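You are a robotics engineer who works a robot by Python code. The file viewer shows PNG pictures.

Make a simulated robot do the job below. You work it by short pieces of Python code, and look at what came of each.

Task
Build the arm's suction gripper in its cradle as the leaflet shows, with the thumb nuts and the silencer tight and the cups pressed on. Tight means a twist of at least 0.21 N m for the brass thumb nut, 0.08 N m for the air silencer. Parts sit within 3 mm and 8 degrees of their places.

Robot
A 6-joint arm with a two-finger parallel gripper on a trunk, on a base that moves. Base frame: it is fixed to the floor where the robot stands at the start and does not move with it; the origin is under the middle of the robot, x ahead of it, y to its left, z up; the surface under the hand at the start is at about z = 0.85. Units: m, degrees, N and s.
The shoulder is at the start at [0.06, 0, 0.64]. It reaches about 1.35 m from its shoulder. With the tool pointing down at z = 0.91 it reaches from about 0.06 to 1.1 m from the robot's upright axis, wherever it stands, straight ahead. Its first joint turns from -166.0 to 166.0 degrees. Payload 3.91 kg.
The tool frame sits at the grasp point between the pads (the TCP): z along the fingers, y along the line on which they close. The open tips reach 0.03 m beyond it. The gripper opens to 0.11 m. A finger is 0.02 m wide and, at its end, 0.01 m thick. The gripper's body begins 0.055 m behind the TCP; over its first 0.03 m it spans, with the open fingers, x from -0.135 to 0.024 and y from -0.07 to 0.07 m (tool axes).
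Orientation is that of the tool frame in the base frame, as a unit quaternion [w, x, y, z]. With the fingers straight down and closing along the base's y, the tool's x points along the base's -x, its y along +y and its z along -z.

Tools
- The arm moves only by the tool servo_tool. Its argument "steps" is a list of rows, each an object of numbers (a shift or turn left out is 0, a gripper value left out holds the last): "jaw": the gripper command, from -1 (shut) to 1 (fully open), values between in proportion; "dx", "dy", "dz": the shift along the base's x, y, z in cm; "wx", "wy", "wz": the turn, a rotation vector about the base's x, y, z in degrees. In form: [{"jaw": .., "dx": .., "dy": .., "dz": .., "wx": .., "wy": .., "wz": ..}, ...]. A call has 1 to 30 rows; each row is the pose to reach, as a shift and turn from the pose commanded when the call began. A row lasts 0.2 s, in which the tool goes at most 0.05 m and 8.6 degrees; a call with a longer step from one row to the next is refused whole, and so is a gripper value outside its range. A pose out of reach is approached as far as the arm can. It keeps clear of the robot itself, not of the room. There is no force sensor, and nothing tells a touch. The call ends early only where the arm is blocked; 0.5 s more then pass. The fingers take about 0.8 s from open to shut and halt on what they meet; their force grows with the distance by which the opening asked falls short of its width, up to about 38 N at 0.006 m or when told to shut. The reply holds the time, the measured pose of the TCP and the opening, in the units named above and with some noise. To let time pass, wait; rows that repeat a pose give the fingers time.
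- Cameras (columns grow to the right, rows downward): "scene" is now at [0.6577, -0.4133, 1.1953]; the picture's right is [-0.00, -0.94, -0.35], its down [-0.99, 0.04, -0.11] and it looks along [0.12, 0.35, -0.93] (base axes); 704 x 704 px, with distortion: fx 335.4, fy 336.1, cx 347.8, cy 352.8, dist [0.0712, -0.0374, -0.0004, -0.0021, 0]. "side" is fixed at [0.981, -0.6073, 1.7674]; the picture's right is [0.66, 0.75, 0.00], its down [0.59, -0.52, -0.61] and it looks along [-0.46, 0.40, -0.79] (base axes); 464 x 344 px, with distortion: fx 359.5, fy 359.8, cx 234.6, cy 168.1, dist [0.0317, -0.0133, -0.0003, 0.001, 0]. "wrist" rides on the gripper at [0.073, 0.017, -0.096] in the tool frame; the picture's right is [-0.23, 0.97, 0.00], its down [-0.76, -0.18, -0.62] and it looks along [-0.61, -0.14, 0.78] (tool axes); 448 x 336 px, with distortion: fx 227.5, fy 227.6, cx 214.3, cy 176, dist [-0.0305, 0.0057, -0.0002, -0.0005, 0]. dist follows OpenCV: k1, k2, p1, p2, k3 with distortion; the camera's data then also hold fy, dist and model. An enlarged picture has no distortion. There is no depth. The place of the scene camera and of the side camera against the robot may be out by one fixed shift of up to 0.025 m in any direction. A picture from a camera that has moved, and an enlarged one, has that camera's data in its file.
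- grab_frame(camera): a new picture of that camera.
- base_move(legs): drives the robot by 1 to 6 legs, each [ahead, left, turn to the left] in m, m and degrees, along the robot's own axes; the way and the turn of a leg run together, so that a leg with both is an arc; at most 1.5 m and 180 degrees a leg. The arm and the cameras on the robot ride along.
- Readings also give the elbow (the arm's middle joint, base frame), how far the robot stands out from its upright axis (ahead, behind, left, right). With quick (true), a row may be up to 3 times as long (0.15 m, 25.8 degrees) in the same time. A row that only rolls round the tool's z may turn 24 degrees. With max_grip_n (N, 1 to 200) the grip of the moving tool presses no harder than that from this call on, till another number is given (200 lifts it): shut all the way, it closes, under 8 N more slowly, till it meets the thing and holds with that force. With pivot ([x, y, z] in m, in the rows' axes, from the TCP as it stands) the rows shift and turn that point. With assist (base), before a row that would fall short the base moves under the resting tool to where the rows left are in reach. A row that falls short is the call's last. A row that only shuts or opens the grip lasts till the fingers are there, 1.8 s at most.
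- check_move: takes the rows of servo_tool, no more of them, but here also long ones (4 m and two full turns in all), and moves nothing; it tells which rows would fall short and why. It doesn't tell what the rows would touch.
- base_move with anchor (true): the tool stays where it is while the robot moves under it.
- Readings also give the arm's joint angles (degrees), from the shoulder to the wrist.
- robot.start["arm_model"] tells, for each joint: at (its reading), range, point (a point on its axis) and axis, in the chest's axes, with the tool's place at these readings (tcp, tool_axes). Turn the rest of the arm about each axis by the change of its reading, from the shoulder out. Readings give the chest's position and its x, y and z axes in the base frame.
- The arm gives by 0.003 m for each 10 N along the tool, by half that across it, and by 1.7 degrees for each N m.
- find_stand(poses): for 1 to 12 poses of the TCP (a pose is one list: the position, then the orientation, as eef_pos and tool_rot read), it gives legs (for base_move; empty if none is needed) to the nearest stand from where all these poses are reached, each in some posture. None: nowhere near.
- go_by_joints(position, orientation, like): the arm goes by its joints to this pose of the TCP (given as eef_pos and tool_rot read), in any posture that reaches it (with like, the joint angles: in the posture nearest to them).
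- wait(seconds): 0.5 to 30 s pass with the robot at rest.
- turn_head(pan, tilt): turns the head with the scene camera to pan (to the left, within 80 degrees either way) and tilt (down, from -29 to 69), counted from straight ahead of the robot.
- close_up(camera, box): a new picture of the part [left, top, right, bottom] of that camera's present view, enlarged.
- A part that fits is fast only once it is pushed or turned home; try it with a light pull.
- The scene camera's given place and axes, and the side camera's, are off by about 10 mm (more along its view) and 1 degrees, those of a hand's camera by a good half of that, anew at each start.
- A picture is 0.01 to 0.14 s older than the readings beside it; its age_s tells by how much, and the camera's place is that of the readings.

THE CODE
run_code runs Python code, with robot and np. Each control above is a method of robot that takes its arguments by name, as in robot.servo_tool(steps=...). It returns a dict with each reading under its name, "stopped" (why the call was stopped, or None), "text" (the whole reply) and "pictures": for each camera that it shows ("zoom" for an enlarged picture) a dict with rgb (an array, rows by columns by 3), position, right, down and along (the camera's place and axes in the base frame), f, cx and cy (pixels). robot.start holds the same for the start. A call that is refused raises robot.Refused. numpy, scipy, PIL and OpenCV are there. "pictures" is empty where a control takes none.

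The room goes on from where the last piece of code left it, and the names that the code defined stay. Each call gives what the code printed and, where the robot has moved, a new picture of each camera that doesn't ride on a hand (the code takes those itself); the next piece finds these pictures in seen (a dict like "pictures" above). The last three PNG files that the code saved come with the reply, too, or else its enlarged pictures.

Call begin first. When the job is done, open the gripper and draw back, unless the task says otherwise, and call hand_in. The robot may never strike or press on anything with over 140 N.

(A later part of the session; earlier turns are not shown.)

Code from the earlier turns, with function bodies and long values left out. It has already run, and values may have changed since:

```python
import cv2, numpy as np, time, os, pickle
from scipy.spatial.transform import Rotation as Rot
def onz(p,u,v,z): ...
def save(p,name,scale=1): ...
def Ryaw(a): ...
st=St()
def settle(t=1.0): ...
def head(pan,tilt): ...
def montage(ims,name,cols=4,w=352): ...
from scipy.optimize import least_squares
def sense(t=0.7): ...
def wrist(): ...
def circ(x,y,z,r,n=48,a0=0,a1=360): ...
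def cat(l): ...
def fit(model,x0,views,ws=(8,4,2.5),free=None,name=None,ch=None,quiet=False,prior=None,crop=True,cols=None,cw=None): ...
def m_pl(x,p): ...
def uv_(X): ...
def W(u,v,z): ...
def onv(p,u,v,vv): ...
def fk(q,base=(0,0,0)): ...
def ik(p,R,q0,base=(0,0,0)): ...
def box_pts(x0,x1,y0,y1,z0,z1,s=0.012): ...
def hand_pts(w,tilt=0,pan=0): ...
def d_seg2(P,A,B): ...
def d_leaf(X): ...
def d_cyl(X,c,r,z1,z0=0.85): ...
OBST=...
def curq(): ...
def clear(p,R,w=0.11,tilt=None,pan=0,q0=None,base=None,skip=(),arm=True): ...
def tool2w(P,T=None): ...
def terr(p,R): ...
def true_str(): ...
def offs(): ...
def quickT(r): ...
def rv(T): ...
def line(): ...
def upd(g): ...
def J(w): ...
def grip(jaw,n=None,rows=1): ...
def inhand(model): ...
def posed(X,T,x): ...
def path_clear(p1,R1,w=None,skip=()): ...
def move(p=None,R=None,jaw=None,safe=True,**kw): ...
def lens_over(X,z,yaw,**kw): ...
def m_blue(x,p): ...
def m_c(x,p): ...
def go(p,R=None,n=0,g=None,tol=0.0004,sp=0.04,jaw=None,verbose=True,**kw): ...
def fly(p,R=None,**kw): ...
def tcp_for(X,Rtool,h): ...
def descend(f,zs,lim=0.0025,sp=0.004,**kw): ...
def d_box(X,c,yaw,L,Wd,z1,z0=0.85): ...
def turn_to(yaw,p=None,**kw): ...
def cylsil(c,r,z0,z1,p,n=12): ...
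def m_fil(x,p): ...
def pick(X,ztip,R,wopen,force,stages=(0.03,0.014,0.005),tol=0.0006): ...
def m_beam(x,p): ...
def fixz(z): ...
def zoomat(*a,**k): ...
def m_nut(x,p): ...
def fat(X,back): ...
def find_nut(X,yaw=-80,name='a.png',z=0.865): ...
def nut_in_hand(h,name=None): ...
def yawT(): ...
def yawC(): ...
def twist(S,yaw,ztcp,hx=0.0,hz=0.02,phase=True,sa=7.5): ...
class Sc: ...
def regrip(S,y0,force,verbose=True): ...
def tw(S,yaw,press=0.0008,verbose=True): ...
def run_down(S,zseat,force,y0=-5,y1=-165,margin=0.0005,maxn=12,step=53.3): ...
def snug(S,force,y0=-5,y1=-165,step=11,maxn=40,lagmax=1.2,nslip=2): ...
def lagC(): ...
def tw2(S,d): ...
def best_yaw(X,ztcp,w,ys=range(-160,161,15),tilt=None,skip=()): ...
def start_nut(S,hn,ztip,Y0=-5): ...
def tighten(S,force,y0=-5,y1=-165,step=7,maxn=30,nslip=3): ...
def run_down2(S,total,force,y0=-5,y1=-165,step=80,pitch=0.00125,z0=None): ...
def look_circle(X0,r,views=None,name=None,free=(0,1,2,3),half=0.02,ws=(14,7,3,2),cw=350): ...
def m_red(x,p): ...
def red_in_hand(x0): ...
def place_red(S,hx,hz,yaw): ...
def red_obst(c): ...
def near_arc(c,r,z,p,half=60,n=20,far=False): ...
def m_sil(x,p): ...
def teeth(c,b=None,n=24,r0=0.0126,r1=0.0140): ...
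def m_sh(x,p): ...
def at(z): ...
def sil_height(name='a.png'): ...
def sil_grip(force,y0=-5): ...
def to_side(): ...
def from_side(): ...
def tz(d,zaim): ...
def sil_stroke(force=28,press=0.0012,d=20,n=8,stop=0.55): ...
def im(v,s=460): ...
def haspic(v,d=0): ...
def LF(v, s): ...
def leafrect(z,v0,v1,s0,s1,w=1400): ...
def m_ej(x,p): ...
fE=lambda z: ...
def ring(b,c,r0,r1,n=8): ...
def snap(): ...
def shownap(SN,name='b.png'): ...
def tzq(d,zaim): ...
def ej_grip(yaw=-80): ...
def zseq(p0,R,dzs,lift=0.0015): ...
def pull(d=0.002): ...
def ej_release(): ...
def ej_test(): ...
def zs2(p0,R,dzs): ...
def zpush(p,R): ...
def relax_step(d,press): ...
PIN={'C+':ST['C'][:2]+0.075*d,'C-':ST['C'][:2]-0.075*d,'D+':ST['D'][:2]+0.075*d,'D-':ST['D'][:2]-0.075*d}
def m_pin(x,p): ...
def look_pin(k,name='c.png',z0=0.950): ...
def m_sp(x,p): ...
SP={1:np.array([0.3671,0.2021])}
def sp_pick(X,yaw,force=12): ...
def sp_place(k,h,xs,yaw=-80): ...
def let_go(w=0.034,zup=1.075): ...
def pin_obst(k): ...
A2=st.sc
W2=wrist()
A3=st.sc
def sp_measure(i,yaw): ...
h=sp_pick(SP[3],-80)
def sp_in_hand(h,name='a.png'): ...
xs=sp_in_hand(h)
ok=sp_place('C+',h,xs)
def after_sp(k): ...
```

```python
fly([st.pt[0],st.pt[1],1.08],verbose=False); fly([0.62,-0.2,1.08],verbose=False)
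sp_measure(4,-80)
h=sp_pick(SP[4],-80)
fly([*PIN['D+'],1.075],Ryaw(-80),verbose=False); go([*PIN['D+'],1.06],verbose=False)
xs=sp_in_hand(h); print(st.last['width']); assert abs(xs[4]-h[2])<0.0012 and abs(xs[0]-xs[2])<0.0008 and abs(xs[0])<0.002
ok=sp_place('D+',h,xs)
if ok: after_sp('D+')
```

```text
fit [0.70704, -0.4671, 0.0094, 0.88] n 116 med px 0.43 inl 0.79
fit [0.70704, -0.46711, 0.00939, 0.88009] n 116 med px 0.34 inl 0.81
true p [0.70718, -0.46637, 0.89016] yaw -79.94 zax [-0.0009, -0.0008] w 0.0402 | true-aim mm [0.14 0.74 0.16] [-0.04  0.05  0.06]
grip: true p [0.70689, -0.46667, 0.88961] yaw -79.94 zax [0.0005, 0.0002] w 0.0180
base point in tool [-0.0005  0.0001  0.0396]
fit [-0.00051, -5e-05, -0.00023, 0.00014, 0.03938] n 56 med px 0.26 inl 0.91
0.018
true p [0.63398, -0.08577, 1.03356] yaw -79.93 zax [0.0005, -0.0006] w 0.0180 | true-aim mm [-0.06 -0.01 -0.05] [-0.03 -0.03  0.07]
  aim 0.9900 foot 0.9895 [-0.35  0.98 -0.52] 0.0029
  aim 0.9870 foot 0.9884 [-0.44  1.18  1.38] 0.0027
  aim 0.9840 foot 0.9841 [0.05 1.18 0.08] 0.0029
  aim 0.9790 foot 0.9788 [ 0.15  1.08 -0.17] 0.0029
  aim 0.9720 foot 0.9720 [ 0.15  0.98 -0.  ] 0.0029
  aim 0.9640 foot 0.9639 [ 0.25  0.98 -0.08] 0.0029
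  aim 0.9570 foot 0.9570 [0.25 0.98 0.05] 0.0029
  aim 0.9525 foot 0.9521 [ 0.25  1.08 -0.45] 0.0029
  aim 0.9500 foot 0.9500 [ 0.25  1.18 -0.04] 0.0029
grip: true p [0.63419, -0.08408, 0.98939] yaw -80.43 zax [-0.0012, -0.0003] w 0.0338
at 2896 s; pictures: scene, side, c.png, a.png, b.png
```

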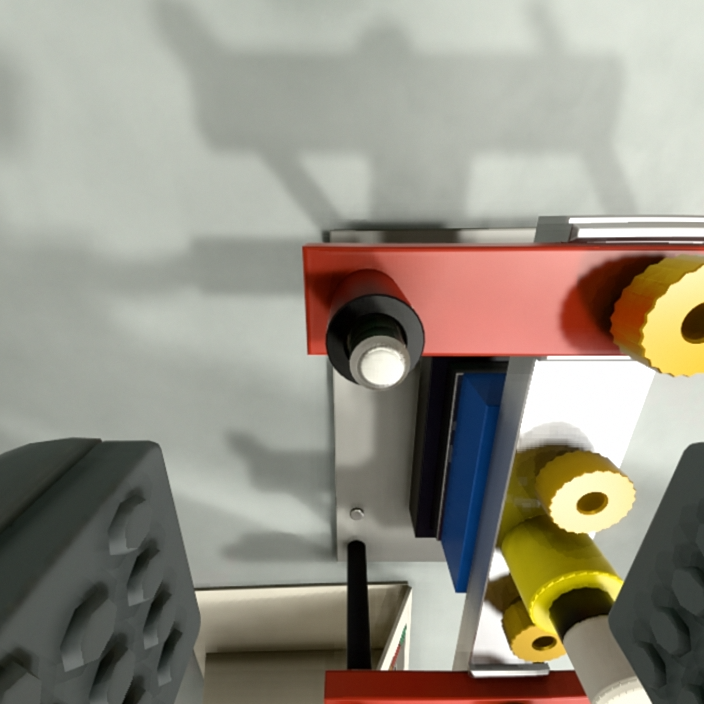

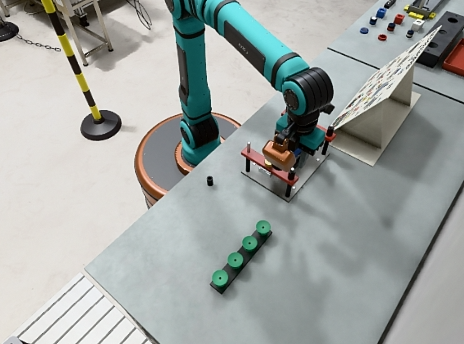

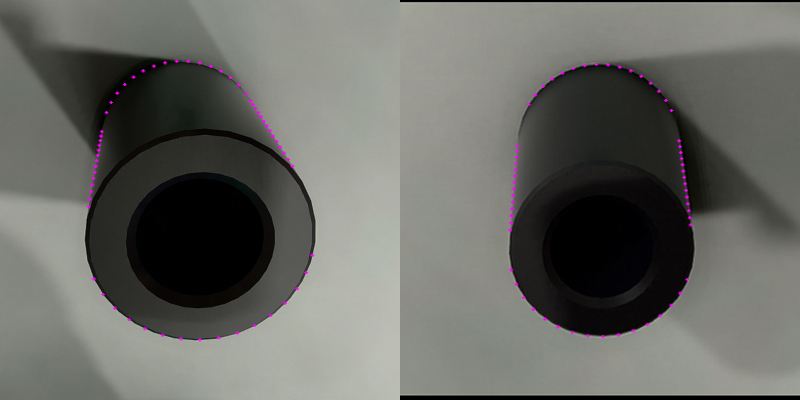

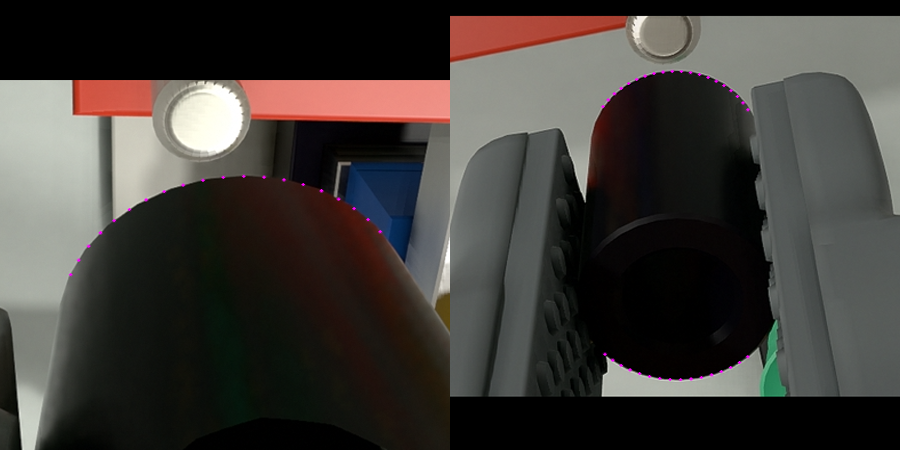

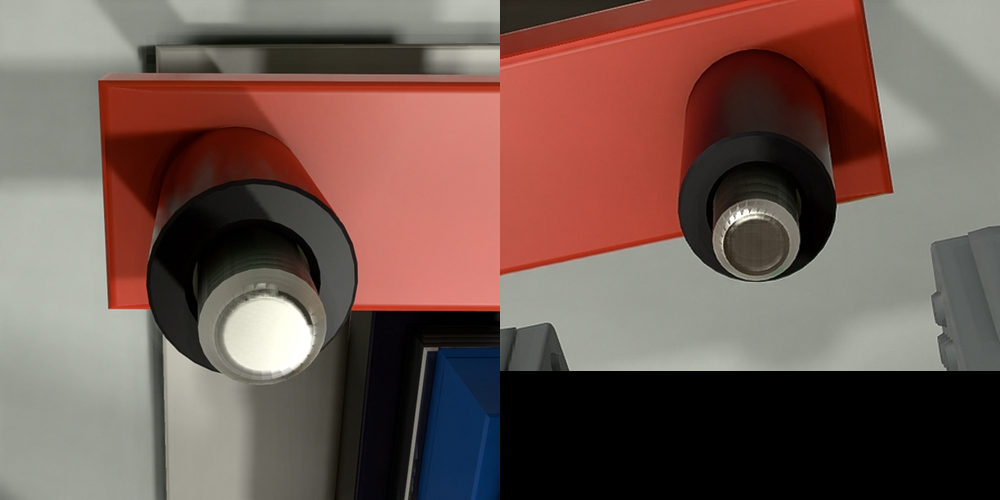

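```python
fly([st.pt[0],st.pt[1],1.08],verbose=False)
sp_measure(2,-50)
h=sp_pick(SP[2],-50)
fly([*PIN['D-'],1.075],Ryaw(-80),verbose=False); go([*PIN['D-'],1.06],verbose=False)
xs=sp_in_hand(h); print(st.last['width']); assert abs(xs[4]-h[2])<0.0012 and abs(xs[0]-xs[2])<0.0008 and abs(xs[0])<0.002
ok=sp_place('D-',h,xs)
if ok: after_sp('D-')
```

```text
fit [0.44311, -0.22821, 0.0094, 0.88] n 115 med px 0.22 inl 0.90
fit [0.44311, -0.22821, 0.00939, 0.88001] n 116 med px 0.22 inl 0.89
true p [0.4431, -0.22848, 0.88943] yaw -50.00 zax [-0.0009, -0.0001] w 0.0400 | true-aim mm [-0.02 -0.26 -0.57] [-0.01  0.05 -0.  ]
grip: true p [0.44279, -0.22879, 0.88983] yaw -49.99 zax [-0.0031, 0.0046] w 0.0173
base point in tool [0.     0.0006 0.0398]
fit [0.00011, -0.0001, 0.00044, 0.00012, 0.03968] n 55 med px 0.19 inl 0.91
0.0173
true p [0.48587, -0.10972, 1.03302] yaw -80.22 zax [0.004, -0.004] w 0.0173 | true-aim mm [-0.1  -0.18 -0.81] [-0.23 -0.23 -0.22]
  aim 0.9900 foot 0.9897 [-0.21 -0.17 -0.27] 0.0017
  aim 0.9870 foot 0.9881 [-0.11 -0.07  1.1 ] 0.0017
  aim 0.9840 foot 0.9848 [-0.11  0.03  0.82] 0.0018
  aim 0.9790 foot 0.9800 [-0.21  0.03  0.96] 0.0018
  aim 0.9720 foot 0.9720 [ 0.89 -0.07  0.04] 0.0017
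  aim 0.9640 foot 0.9644 [ 0.49 -0.57  0.37] 0.0017
  aim 0.9570 foot 0.9572 [ 0.59 -0.77  0.25] 0.0017
  aim 0.9525 foot 0.9523 [ 0.18 -0.87 -0.18] 0.0019
  aim 0.9500 foot 0.9503 [ 0.19 -0.97  0.33] 0.0018
grip: true p [0.48627, -0.11081, 0.99008] yaw -79.72 zax [-0.0012, 0.0046] w 0.0344
at 2948 s; pictures: scene, side, c.png, a.png, b.png
```

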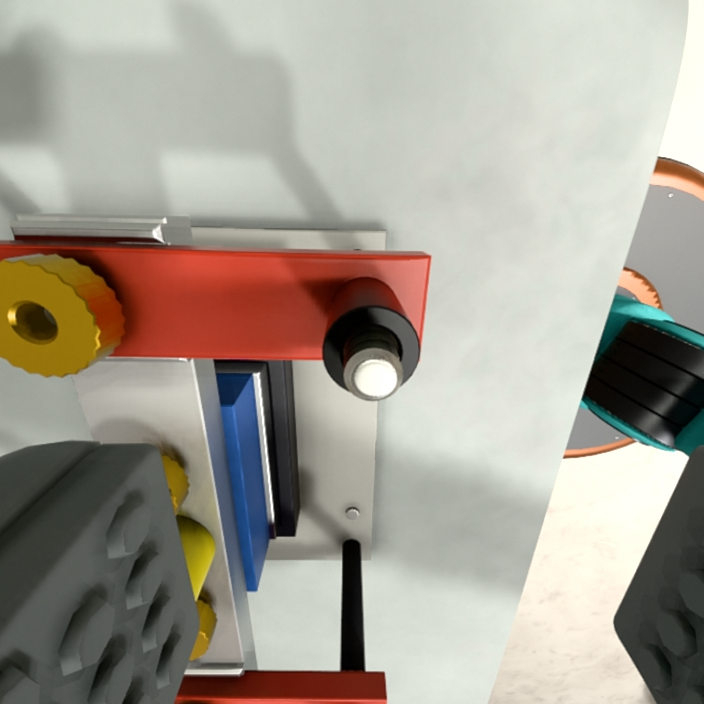

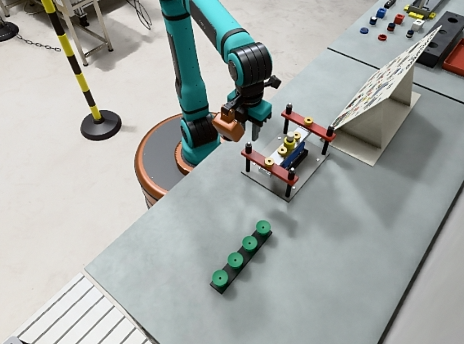

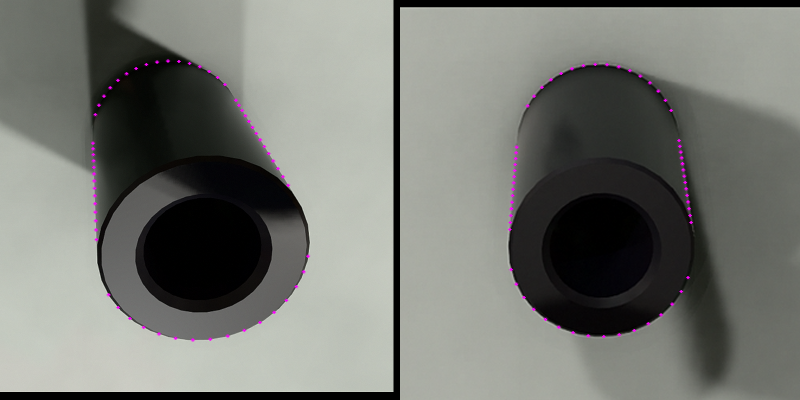

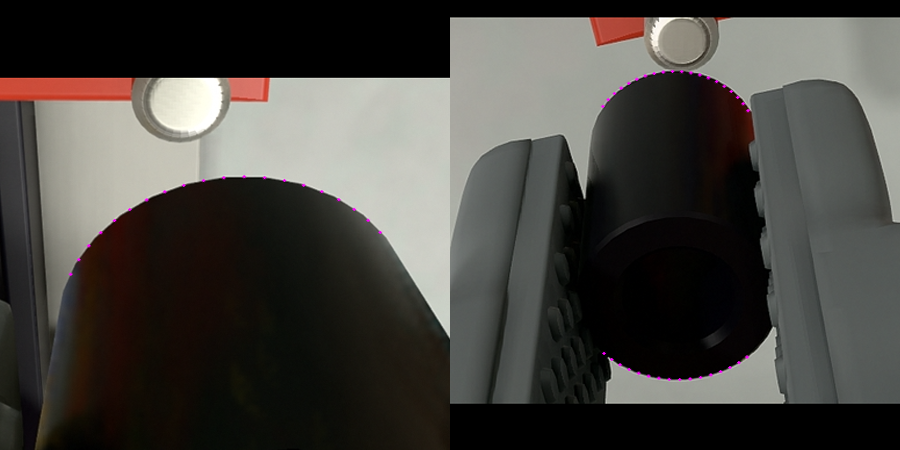

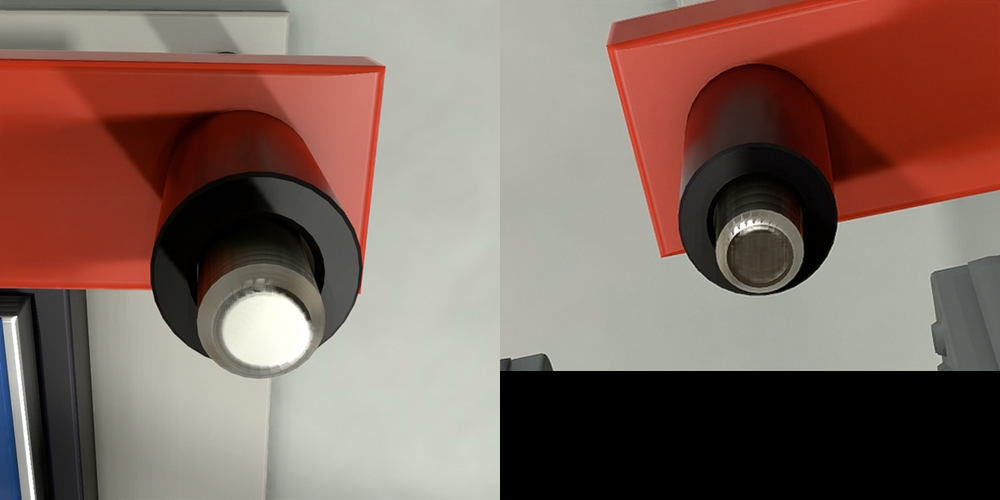

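```python
CUP={1:np.array([0.6737,-0.2257]),2:np.array([0.6840,-0.2848]),3:np.array([0.6944,-0.3439]),4:np.array([0.7047,-0.4030])}
print([uv_(np.r_[c,0]) for c in CUP.values()])
fly([st.pt[0],st.pt[1],1.08],verbose=False); fly(W(-0.15,-0.27,1.08),Ryaw(-80),verbose=False); head(72,0)
fly(W(-0.15,-0.27,0.95),verbose=False); go(W(-0.15,-0.27,0.892),sp=0.015)
cs=zoomat([*CUP[3],0.878],0.036); print(cs['position'])
save(np.rot90(cs['rgb'],-1).copy(),'b.png',1.5)
```

```text
[array([ 0.0902, -0.25  ,  0.    ]), array([ 0.0901, -0.31  ,  0.    ]), array([ 0.0902, -0.37  ,  0.    ]), array([ 0.0901, -0.43  ,  0.    ])]
true p [0.43994, -0.28734, 0.89261] yaw -80.19 zax [-0.0011, -0.0012] w 0.0344 | true-aim mm [-0.64 -0.38  0.61] [-0.07  0.06 -0.19]
[ 0.5921 -0.339   0.9673]
at 2957 s; pictures: scene, side, b.png
```

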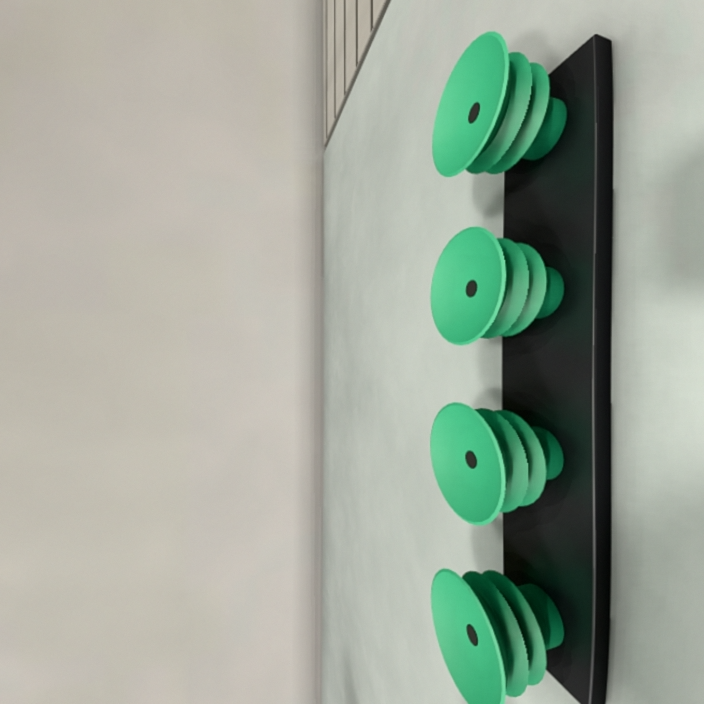

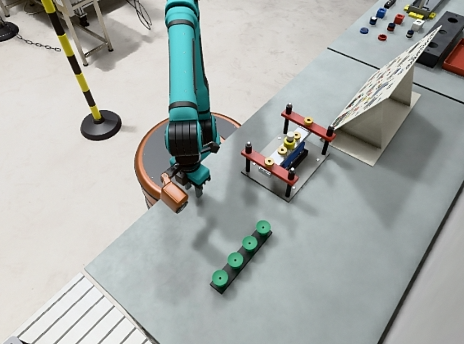

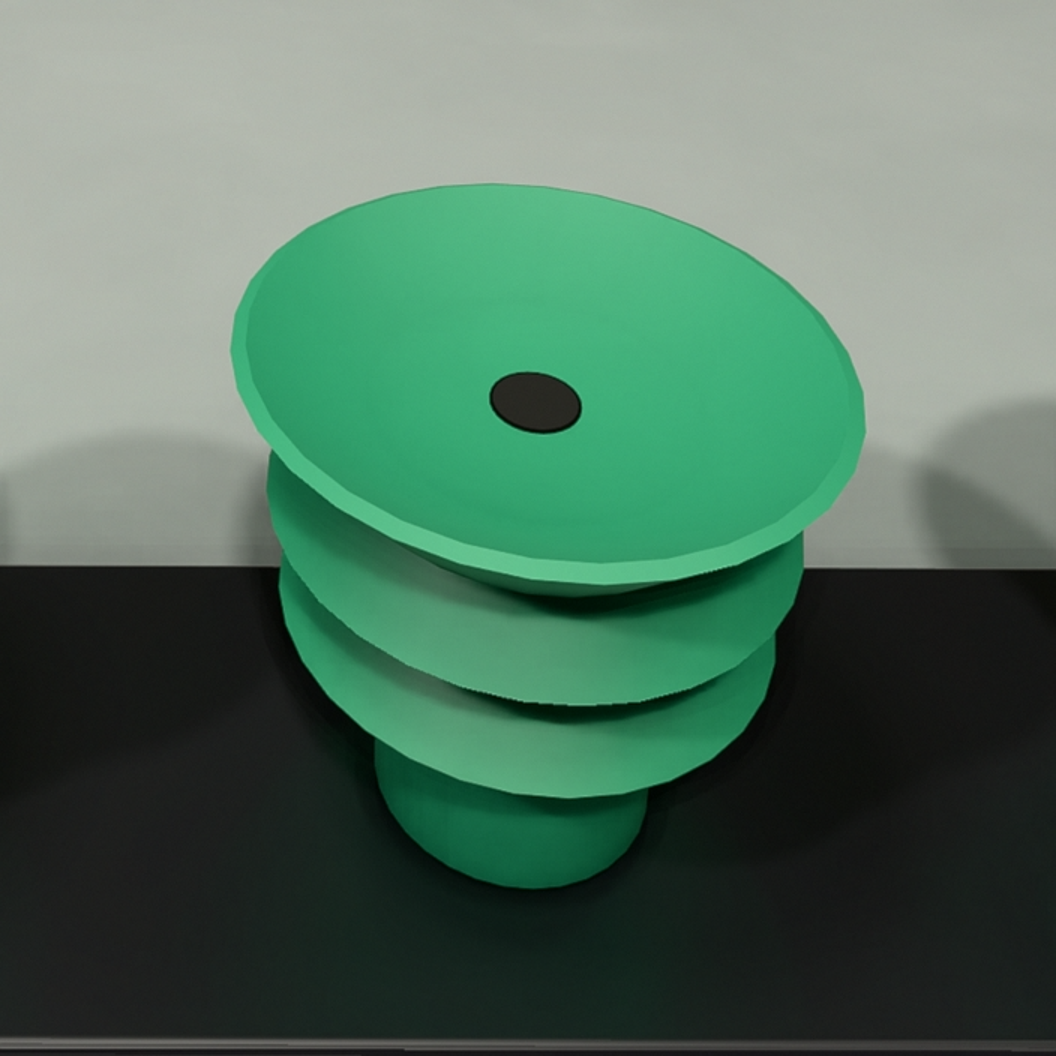

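```python
def P2(X,Y): return (Y/1.5,703-X/1.5)
prof={'rim':[(231,350),(300,480),(450,562),(600,584),(800,528),(865,420),(760,252),(500,183),(350,210)],
'r2':[(267,485),(300,585),(450,683),(580,706),(720,677),(803,560)],'r1':[(279,590),(330,700),(480,787),(570,798),(700,763),(775,660)],
'neck':[(376,770),(420,850),(535,888),(620,860),(647,810)],'hole':[(490,398),(530,372),(581,407),(543,433)]}
for k,pts in prof.items():
    f=lambda x:[np.linalg.norm(onz(cs,*P2(*q),x[1])[:2]-CUP[3])-x[0] for q in pts]
    s=least_squares(f,[0.018,0.88],x_scale=0.001); print(k,np.round(s.x,5),np.round(s.fun*1000,2))
fly(W(-0.15,-0.27,1.0),verbose=False); head(0,22); fly([*CUP[1],1.0],Ryaw(-80),jaw=J(0.062),verbose=False); go([*CUP[1],0.965],verbose=False)
ca=zoomat([*CUP[1],0.885],0.032); cb=zoomat([*CUP[1],0.885],0.04,'wrist'); montage([ca,cb],'b.png',2,700)
```

```text
rim [0.02   0.8928] [-0.06  0.13  0.21  0.02 -0.28 -0.18  0.7  -0.09 -0.44]
r2 [0.0175 0.8815] [-0.01  0.26 -0.07 -0.09  0.   -0.09]
r1 [0.0165 0.8736] [ 0.05  0.13  0.07 -0.03 -0.2  -0.02]
neck [0.0095 0.8579] [-0.08  0.16 -0.15  0.04  0.02]
hole [0.003  0.8888] [-0.01  0.05 -0.09  0.05]
at 2964 s; pictures: scene, side, b.png
```

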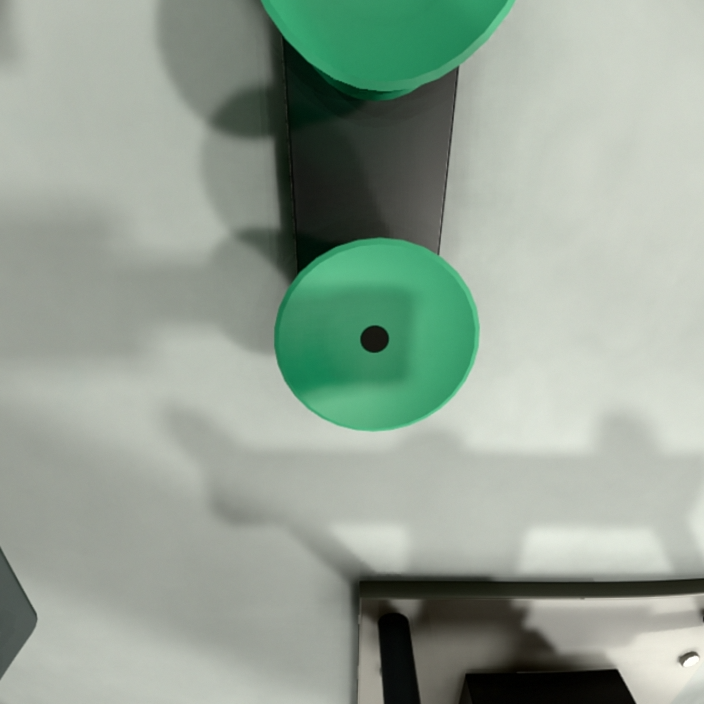

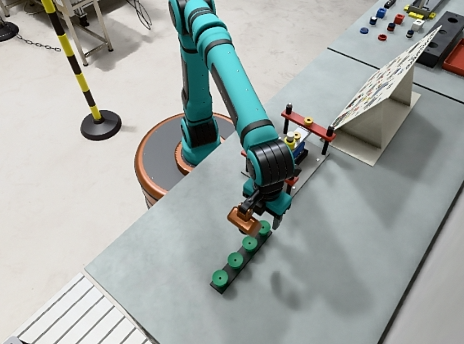

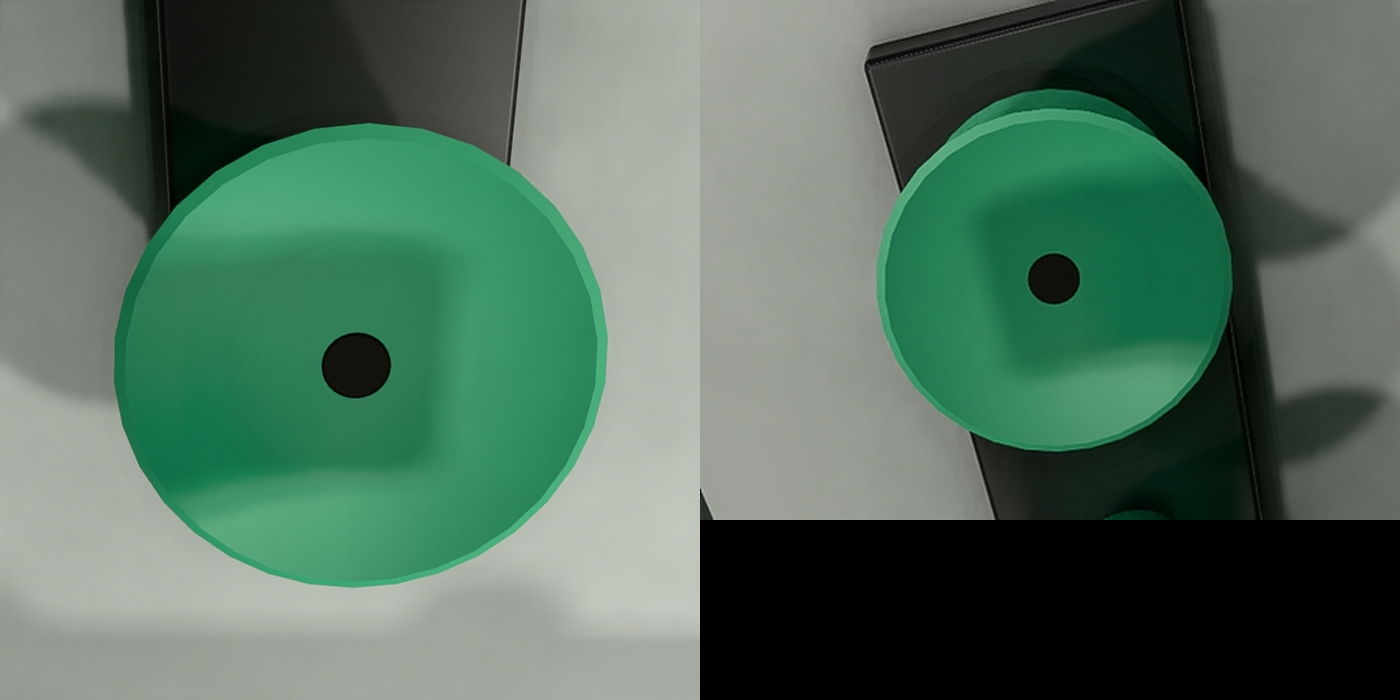

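```python
def m_cup(x,p): return cat([circ(x[0],x[1],x[2],0.0199,56),circ(x[3],x[4],x[2]-0.004,0.003,24)])
def cup_measure(i):
    c=CUP[i]; vs=[zoomat([*c,0.888],0.028),zoomat([*c,0.888],0.035,'wrist')]
    x=fit(m_cup,[*c,0.8928,*c],vs,ws=(12,6,3),name='c.png',cw=400); return x
x=cup_measure(1); CUP[1]=(x[:2]+x[3:5])/2
st.skip=[('fing','cups')]
hc_=pick(CUP[1],0.869,Ryaw(-80),0.058,200,stages=(0.04,0.02,0.008)); hcup=hc_-[0,0,0.008]
rk0=zoomat([*CUP[2],0.87],0.05,'wrist') if 0 else robot.grab_frame(camera='side')['pictures']['side']
p0=st.T[0].copy()
for dz in (0.002,0.005,0.009,0.014,0.022):
    e=go(p0+[0,0,dz],g=0,sp=0.003,verbose=False); print(dz,np.round(e*1000,2),st.last['chest axes'][2][0],st.last['width'])
    if e[2]<-0.003: break
head(0,15); sense(0.5); save(wrist(),'b.png',2)
```

```text
fit [0.6736, -0.22567, 0.89316, 0.67357, -0.22562] n 160 med px 0.64 inl 0.62
true p [0.67408, -0.22528, 0.89859] yaw -79.72 zax [0.0003, 0.0067] w 0.0579 | true-aim mm [ 0.5   0.37 -0.41] [ 0.38 -0.02  0.28]
grip: true p [0.6735, -0.22527, 0.89885] yaw -79.73 zax [-0.0004, 0.0008] w 0.0379
base point in tool [-0.0004  0.      0.0488]
0.002 [-0.29 -0.01  0.66] 0.0034 0.0379
0.005 [-0.49 -0.01  0.26] 0.0034 0.0379
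0.009 [ 1.01 -0.71  0.46] 0.0034 0.0379
0.014 [ 0.71 -1.61 -0.34] 0.0034 0.0379
0.022 [-0.09  0.59 -0.84] 0.0034 0.0379
at 2984 s; pictures: scene, side, c.png, b.png
```

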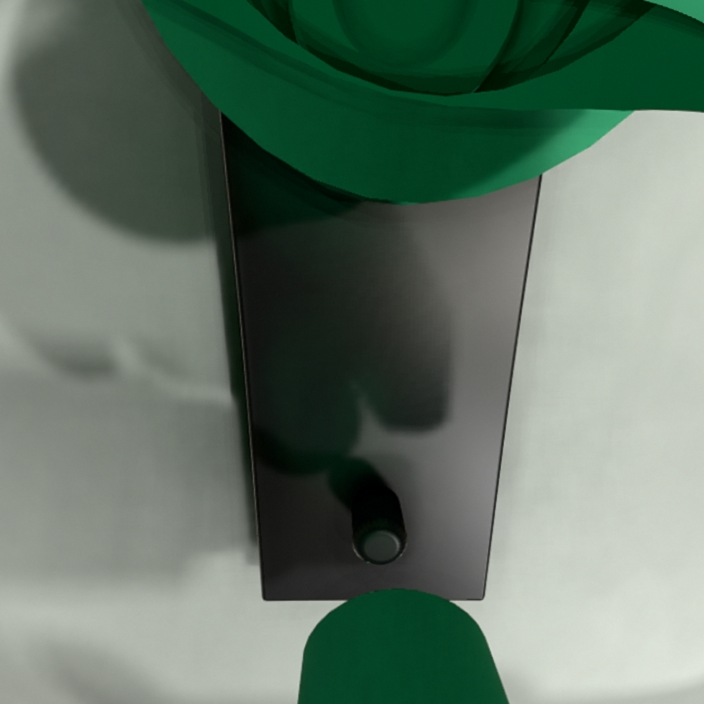

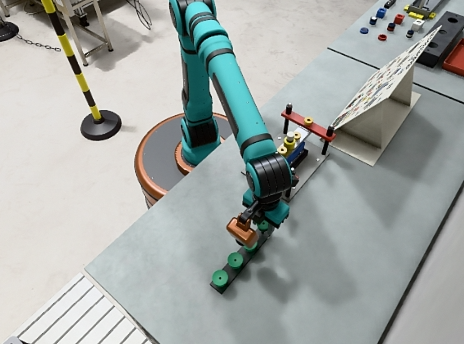

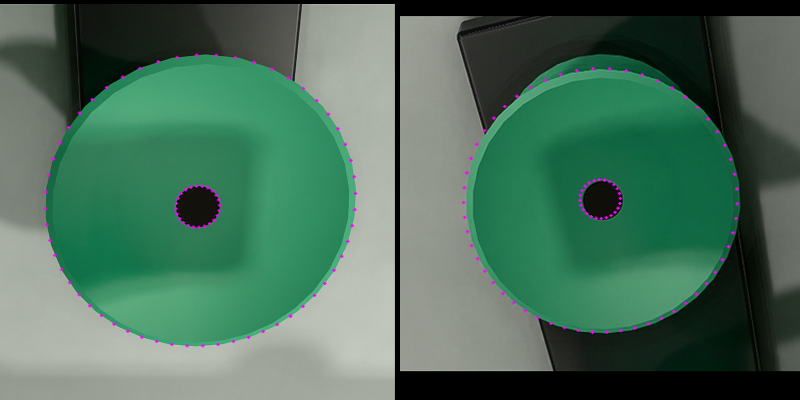

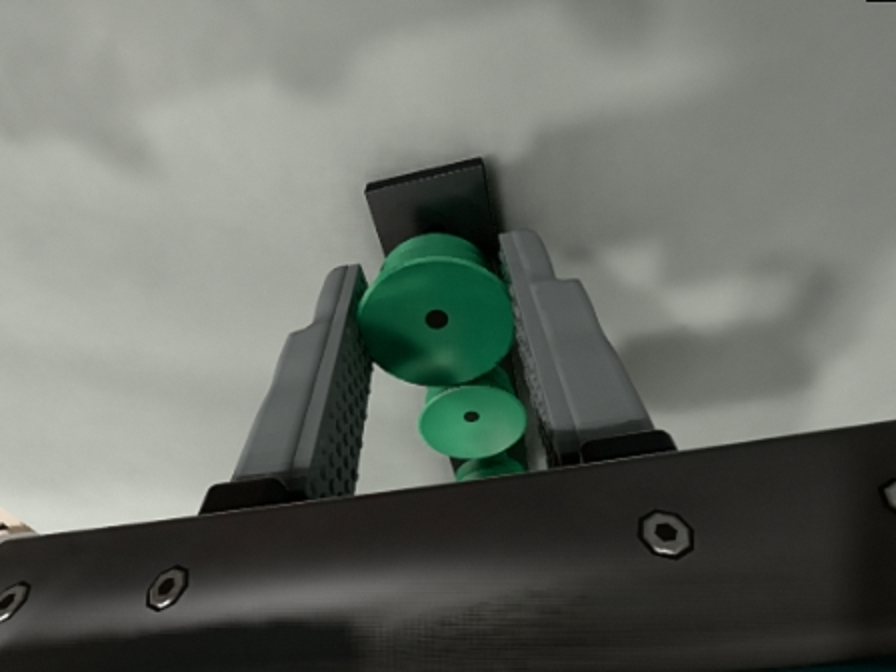

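```python
fly([st.pt[0],st.pt[1],1.09],verbose=False); st.skip=[]
def cup_in_hand(h,name='a.png'):
    c=tool2w([h[0],0,h[2]])[0]
    vs=[zoomat(c+[0,0,0.002],0.016),zoomat(c+[0,0,0.028],0.033,'wrist')]
    def m(x,p):
        T=p['T']; b=T[0]+T[1]@np.array(x[:3]); ax=T[1]@np.array([x[3],x[4],-1.0]); ax/=np.linalg.norm(ax)
        Q=Rot.align_vectors([ax],[[0,0,1]])[0].as_matrix()
        d=p['position'][:2]-b[:2]; a0=np.degrees(np.arctan2(d[1],d[0]))
        if p['cam']=='wrist': X,Tn=cat([circ(0,0,0.0351,0.0199,56),circ(0,0,0.0311,0.003,24),circ(0,0,0.0236,0.0175,14,a0-40,a0+40),circ(0,0,0.0157,0.0165,14,a0-40,a0+40)])
        else: X,Tn=circ(0,0,0.0,0.0095,24,a0-55,a0+55)
        return b+X@Q.T,Tn@Q.T
    x=fit(m,[h[0],0,h[2],0,0],vs,ws=(16,8,4,2.5),name=name,cw=500); print('tilt deg',np.degrees(x[3:]).round(2)); return x
fly([0.62,-0.05,1.09],verbose=False); fly([*PIN['C+'],1.09],Ryaw(-80),verbose=False); go([*PIN['C+'],1.06],verbose=False)
xc=cup_in_hand(hcup)
```

```text
fit [-0.0003, -0.00034, 0.04056, -0.00364, 0.01277] n 126 med px 0.48 inl 0.69
tilt deg [-0.21  0.73]
at 2992 s; pictures: scene, side, a.png
```

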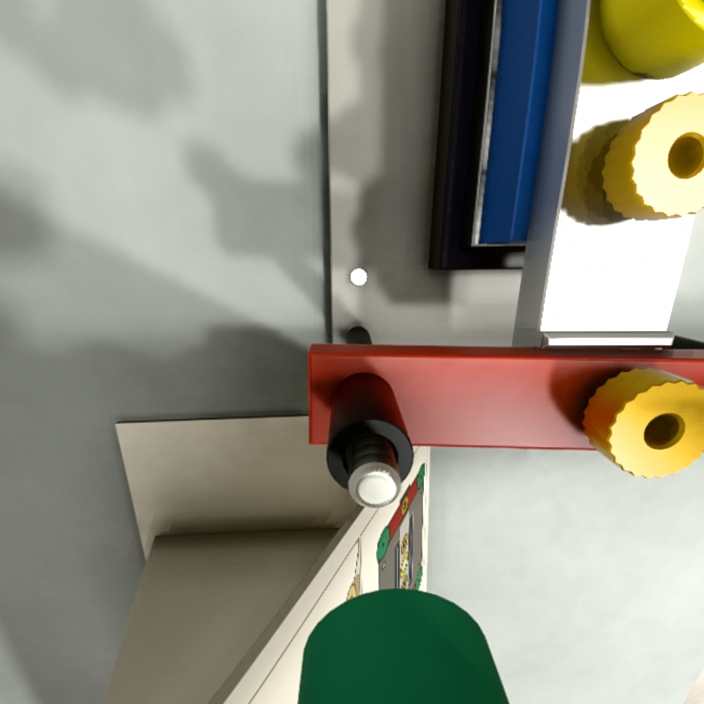

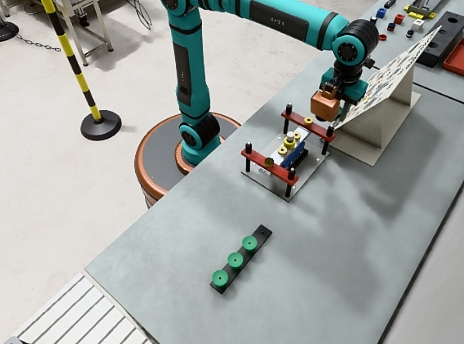

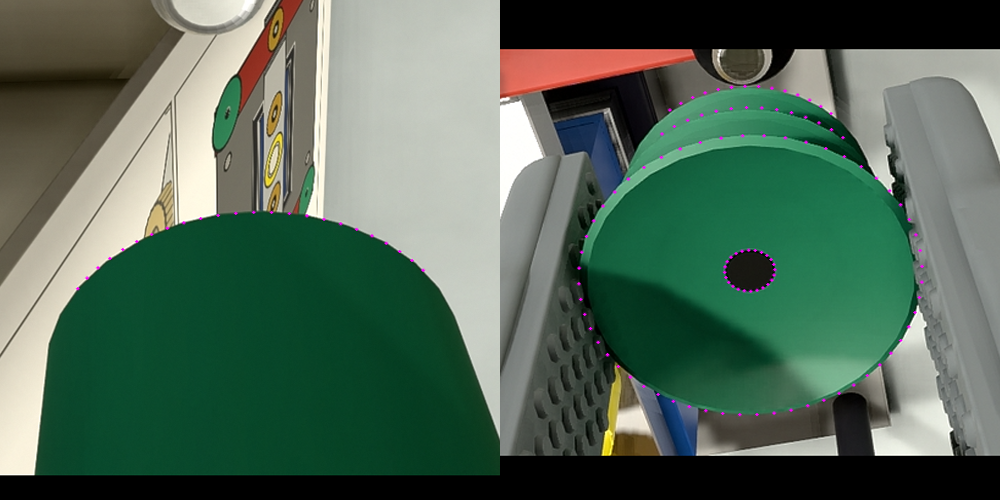

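```python
def pin_top(k,name='c.png'):
    c=PIN[k]; v=zoomat([*c,0.987],0.012)
    x=fit(lambda x,p:circ(x[0],x[1],0.9891,0.00495,48),[*c],[v],ws=(25,12,6,3),name=name,cw=400); print('pin moved mm',np.round((x-c)*1000,2)); return x
x=pin_top('C+'); assert np.linalg.norm(x-PIN['C+'])<0.0015; PIN['C+']=x
def cup_f(k,xc,yaw=-80):
    R=Ryaw(yaw); hh=np.array([xc[0],xc[1]*0.6,xc[2]]); return (lambda z: tcp_for([*PIN[k],z],R,hh)),R
def push(f,R,z,verbose=True):
    p=f(z); dp,dR=st.off; move(p+dp,dR*R,verbose=False,sp=0.003,tol=0.022); st.pt=p; st.Rt=R; sense(0.6); e=st.T[0]-p
    if verbose: print('  aim %.4f foot %.5f F %.1f xy %s chest %.4f w %.4f'%(z,z+e[2],e[2]/0.0003,np.round(e[:2]*1000,2),st.last['chest axes'][2][0],st.last['width']))
    return z+e[2]
f,R=cup_f('C+',xc); st.skip=[]
for z in (1.006,0.999): go(f(z),R,sp=0.006,verbose=False)
go(f(0.9945),R,sp=0.003,n=4,tol=0.0005)
for z in (0.991,0.989,0.987,0.985,0.983,0.981,0.979,0.977):
    zt=push(f,R,z)
    if zt-z>0.003: break
montage([zoomat([*PIN['C+'],0.984],0.016),zoomat([*PIN['C+'],1.005],0.035,'wrist')],'b.png',2,600)
```

```text
fit [0.59901, 0.11877] n 44 med px 0.29 inl 0.91
pin moved mm [-0.87  0.05]
true p [0.59858, 0.11872, 1.03464] yaw -80.23 zax [0.0047, -0.0073] w 0.0379 | true-aim mm [-0.58 -0.38 -0.42] [-0.42 -0.27 -0.23]
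  aim 0.9910 foot 0.99152 F 1.7 xy [ 0.15 -1.09] chest 0.0026 w 0.0379
  aim 0.9890 foot 0.98966 F 2.2 xy [-0.76 -0.99] chest 0.0026 w 0.0379
  aim 0.9870 foot 0.98881 F 6.0 xy [-0.56 -0.49] chest 0.0025 w 0.0379
  aim 0.9850 foot 0.98542 F 1.4 xy [ 0.04 -0.4 ] chest 0.0026 w 0.0379
  aim 0.9830 foot 0.98342 F 1.4 xy [ 0.25 -0.6 ] chest 0.0026 w 0.0379
  aim 0.9810 foot 0.98112 F 0.4 xy [ 0.25 -0.39] chest 0.0026 w 0.0379
  aim 0.9790 foot 0.98069 F 5.6 xy [0.24 0.11] chest 0.0024 w 0.0379
  aim 0.9770 foot 0.98061 F 12.0 xy [0.38 0.12] chest 0.0022 w 0.0379
at 3011 s; pictures: scene, side, c.png, b.png
```

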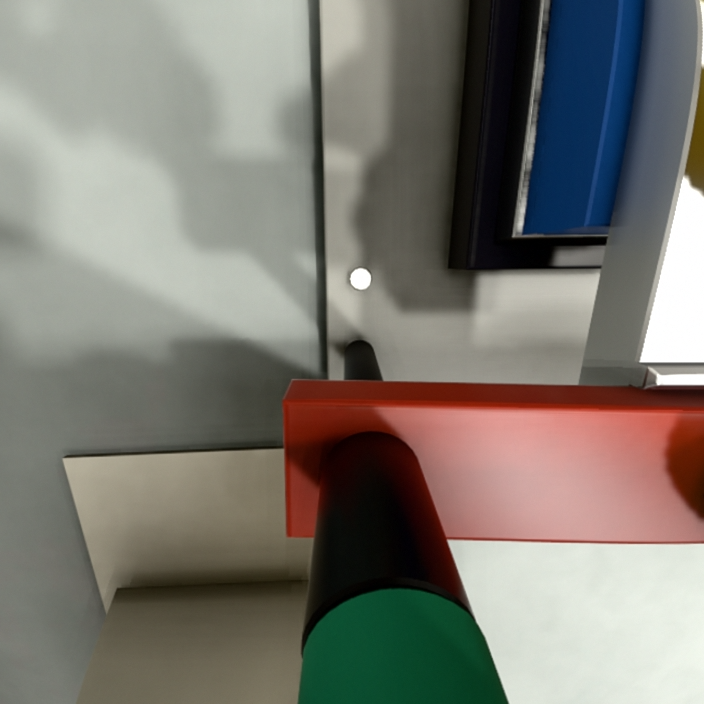

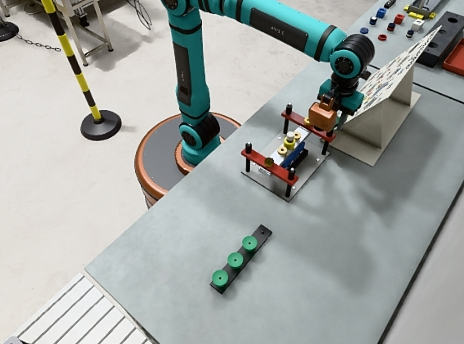

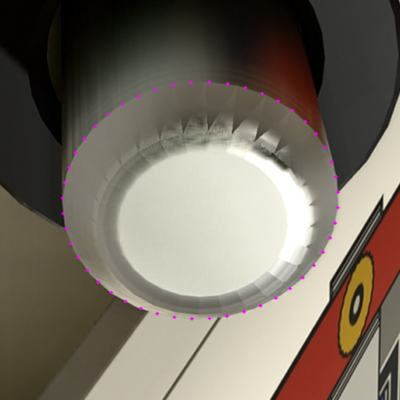

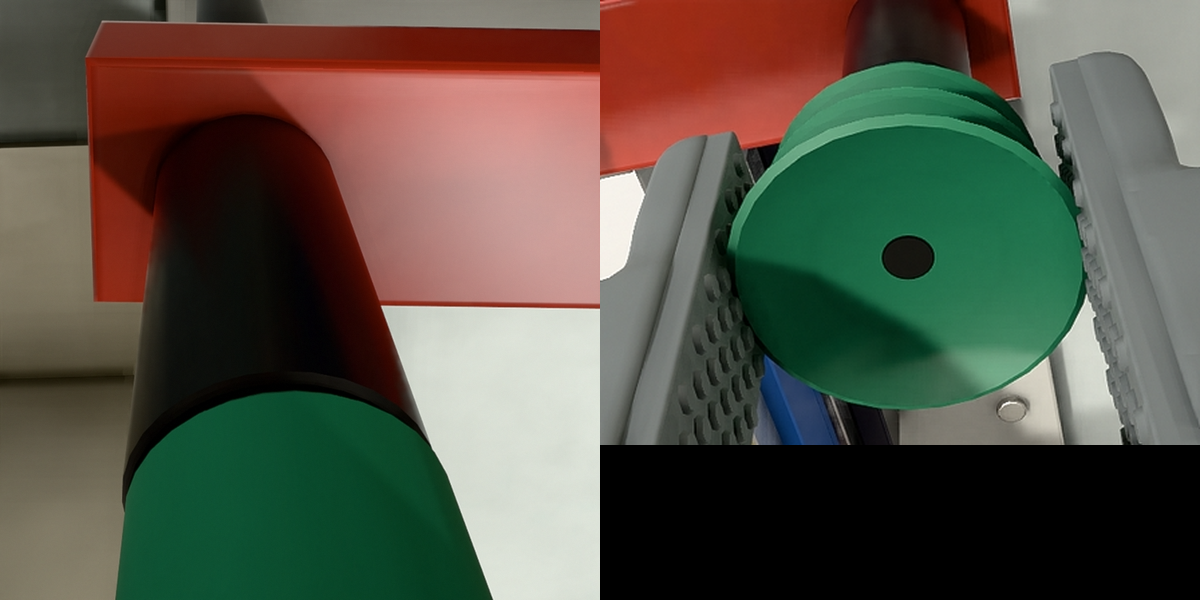

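```python
for z in (0.9755,0.974,0.972,0.976,0.9795,0.9807): zt=push(f,R,z)
ims=[zoomat([*PIN['C+'],0.975],0.016)]
for z in (0.9817,0.9827,0.9837):
    zt=push(f,R,z); ims.append(zoomat([*PIN['C+'],0.975],0.016))
    if zt>0.9818: break
for z in (0.9815,0.9795): push(f,R,z)
montage(ims,'b.png',4,400)
```

```text
aim 0.9755 foot 0.98054 F 16.8 xy [0.43 0.02] chest 0.0019 w 0.0379
  aim 0.9740 foot 0.98056 F 21.9 xy [0.44 0.03] chest 0.0017 w 0.0379
  aim 0.9720 foot 0.98052 F 28.4 xy [0.23 0.02] chest 0.0018 w 0.0379
  aim 0.9760 foot 0.98050 F 15.0 xy [0.4  0.12] chest 0.0019 w 0.0379
  aim 0.9795 foot 0.98071 F 4.0 xy [0.18 0.02] chest 0.0026 w 0.0379
  aim 0.9807 foot 0.98070 F 0.0 xy [0.2  0.12] chest 0.0026 w 0.0379
  aim 0.9817 foot 0.98090 F -2.7 xy [-0.03 -0.09] chest 0.0029 w 0.0379
  aim 0.9827 foot 0.98108 F -5.4 xy [-0.3  -0.18] chest 0.0030 w 0.0379
  aim 0.9837 foot 0.98121 F -8.3 xy [ 0.16 -0.47] chest 0.0029 w 0.0379
  aim 0.9815 foot 0.98077 F -2.4 xy [ 0.34 -0.07] chest 0.0027 w 0.0379
  aim 0.9795 foot 0.98069 F 4.0 xy [ 0.42 -0.08] chest 0.0025 w 0.0379
at 3023 s; pictures: scene, side, b.png
```

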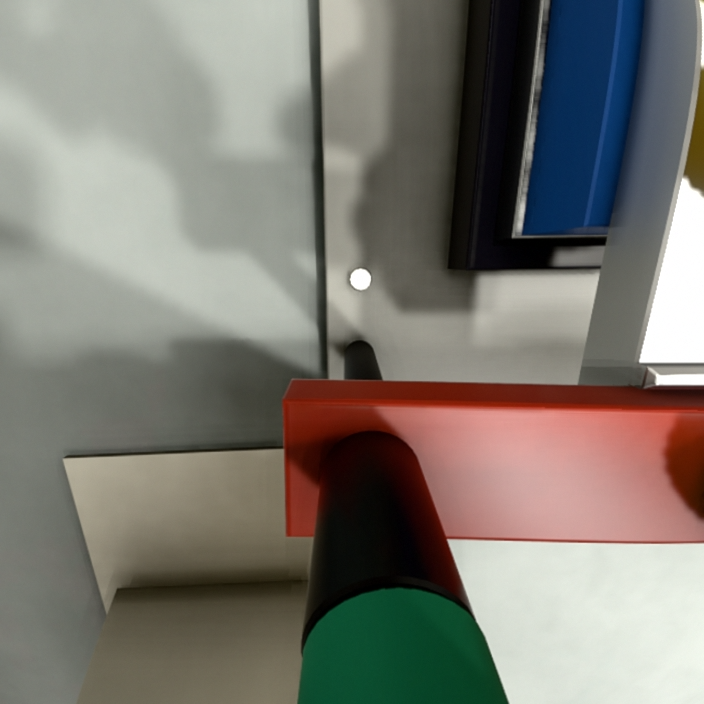

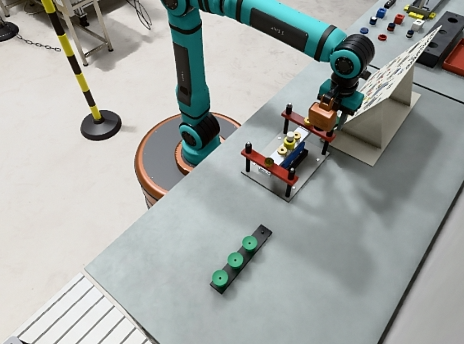

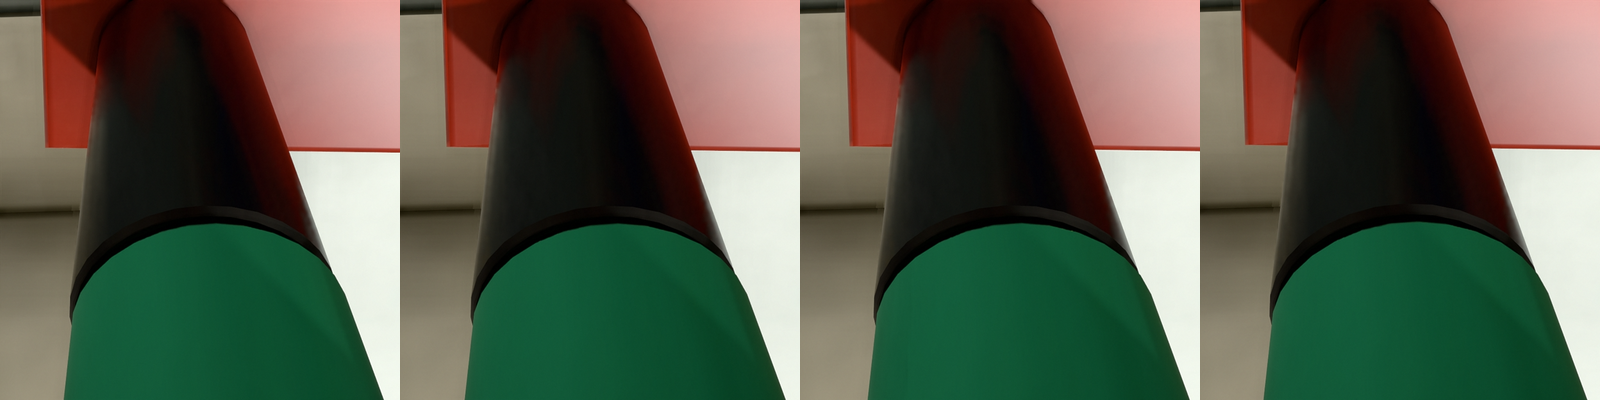

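```python
push(f,R,0.9806); zt0=st.T[0][2]
grip(J(0.058),rows=2); go(st.pt+[0,0,0.02],g=0,sp=0.008,verbose=False); head(0,22); go([*PIN['C+'],1.085],verbose=False)
def cup_on(k,name='c.png'):
    c=PIN[k]; vs=[zoomat([*c,1.010],0.028),zoomat([*c,1.010],0.035,'wrist')]
    x=fit(m_cup,[*c,1.0155,*c],vs,ws=(16,8,3),name=name,cw=400); print(k,'rim - pin mm',np.round((x[:2]-c)*1000,2),'foot z %.5f'%(x[2]-0.03516)); return x
xo=cup_on('C+'); settle(5)
def cup_pull(k,xo,dzs=(0.001,0.002,0.003),yaw=-80):
    R=Ryaw(yaw); c=xo[:2]; head(0,15)
    for z in (1.05,1.035,1.027): go([*c,z],R,sp=0.008,verbose=False,jaw=J(0.058))
    go([*c,1.0215],R,sp=0.004,n=3,tol=0.0005,verbose=False); grip(-1,200); sense(0.5); p0=st.T[0].copy(); print('  chest',st.last['chest axes'][2][0])
    g=lambda z: p0+[0,0,z]; ims=[zoomat([*PIN[k],0.975],0.016)]
    for dz in dzs:
        z=push(g,R,dz); ims.append(zoomat([*PIN[k],0.975],0.016))
        if z>0.0014: break
    push(g,R,0.001); push(g,R,0); montage(ims,'b.png',4,400); return g,R,z
g,R,z=cup_pull('C+',xo)
```

```text
aim 0.9806 foot 0.98076 F 0.5 xy [ 0.56 -0.17] chest 0.0027 w 0.0379
grip: true p [0.59968, 0.11905, 1.02199] yaw -79.99 zax [-0.004, 0.0] w 0.0577
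fit [0.59948, 0.11847, 1.01553, 0.59946, 0.11852] n 159 med px 0.60 inl 0.63
C+ rim - pin mm [ 0.47 -0.3 ] foot z 0.98037
grip: true p [0.59941, 0.11853, 1.02133] yaw -79.98 zax [-0.0052, -0.0022] w 0.0376
  chest 0.0026
  aim 0.0010 foot 0.00009 F -3.0 xy [-0. -0.] chest 0.0027 w 0.0376
  aim 0.0020 foot 0.00041 F -5.3 xy [-0.05 -0.19] chest 0.0030 w 0.0376
  aim 0.0030 foot 0.00348 F 1.6 xy [0.01 0.2 ] chest 0.0026 w 0.0376
  aim 0.0010 foot 0.00129 F 1.0 xy [0.12 0.3 ] chest 0.0026 w 0.0376
  aim 0.0000 foot 0.00009 F 0.3 xy [0.12 0.3 ] chest 0.0026 w 0.0376
at 3051 s; pictures: scene, side, c.png, b.png
```

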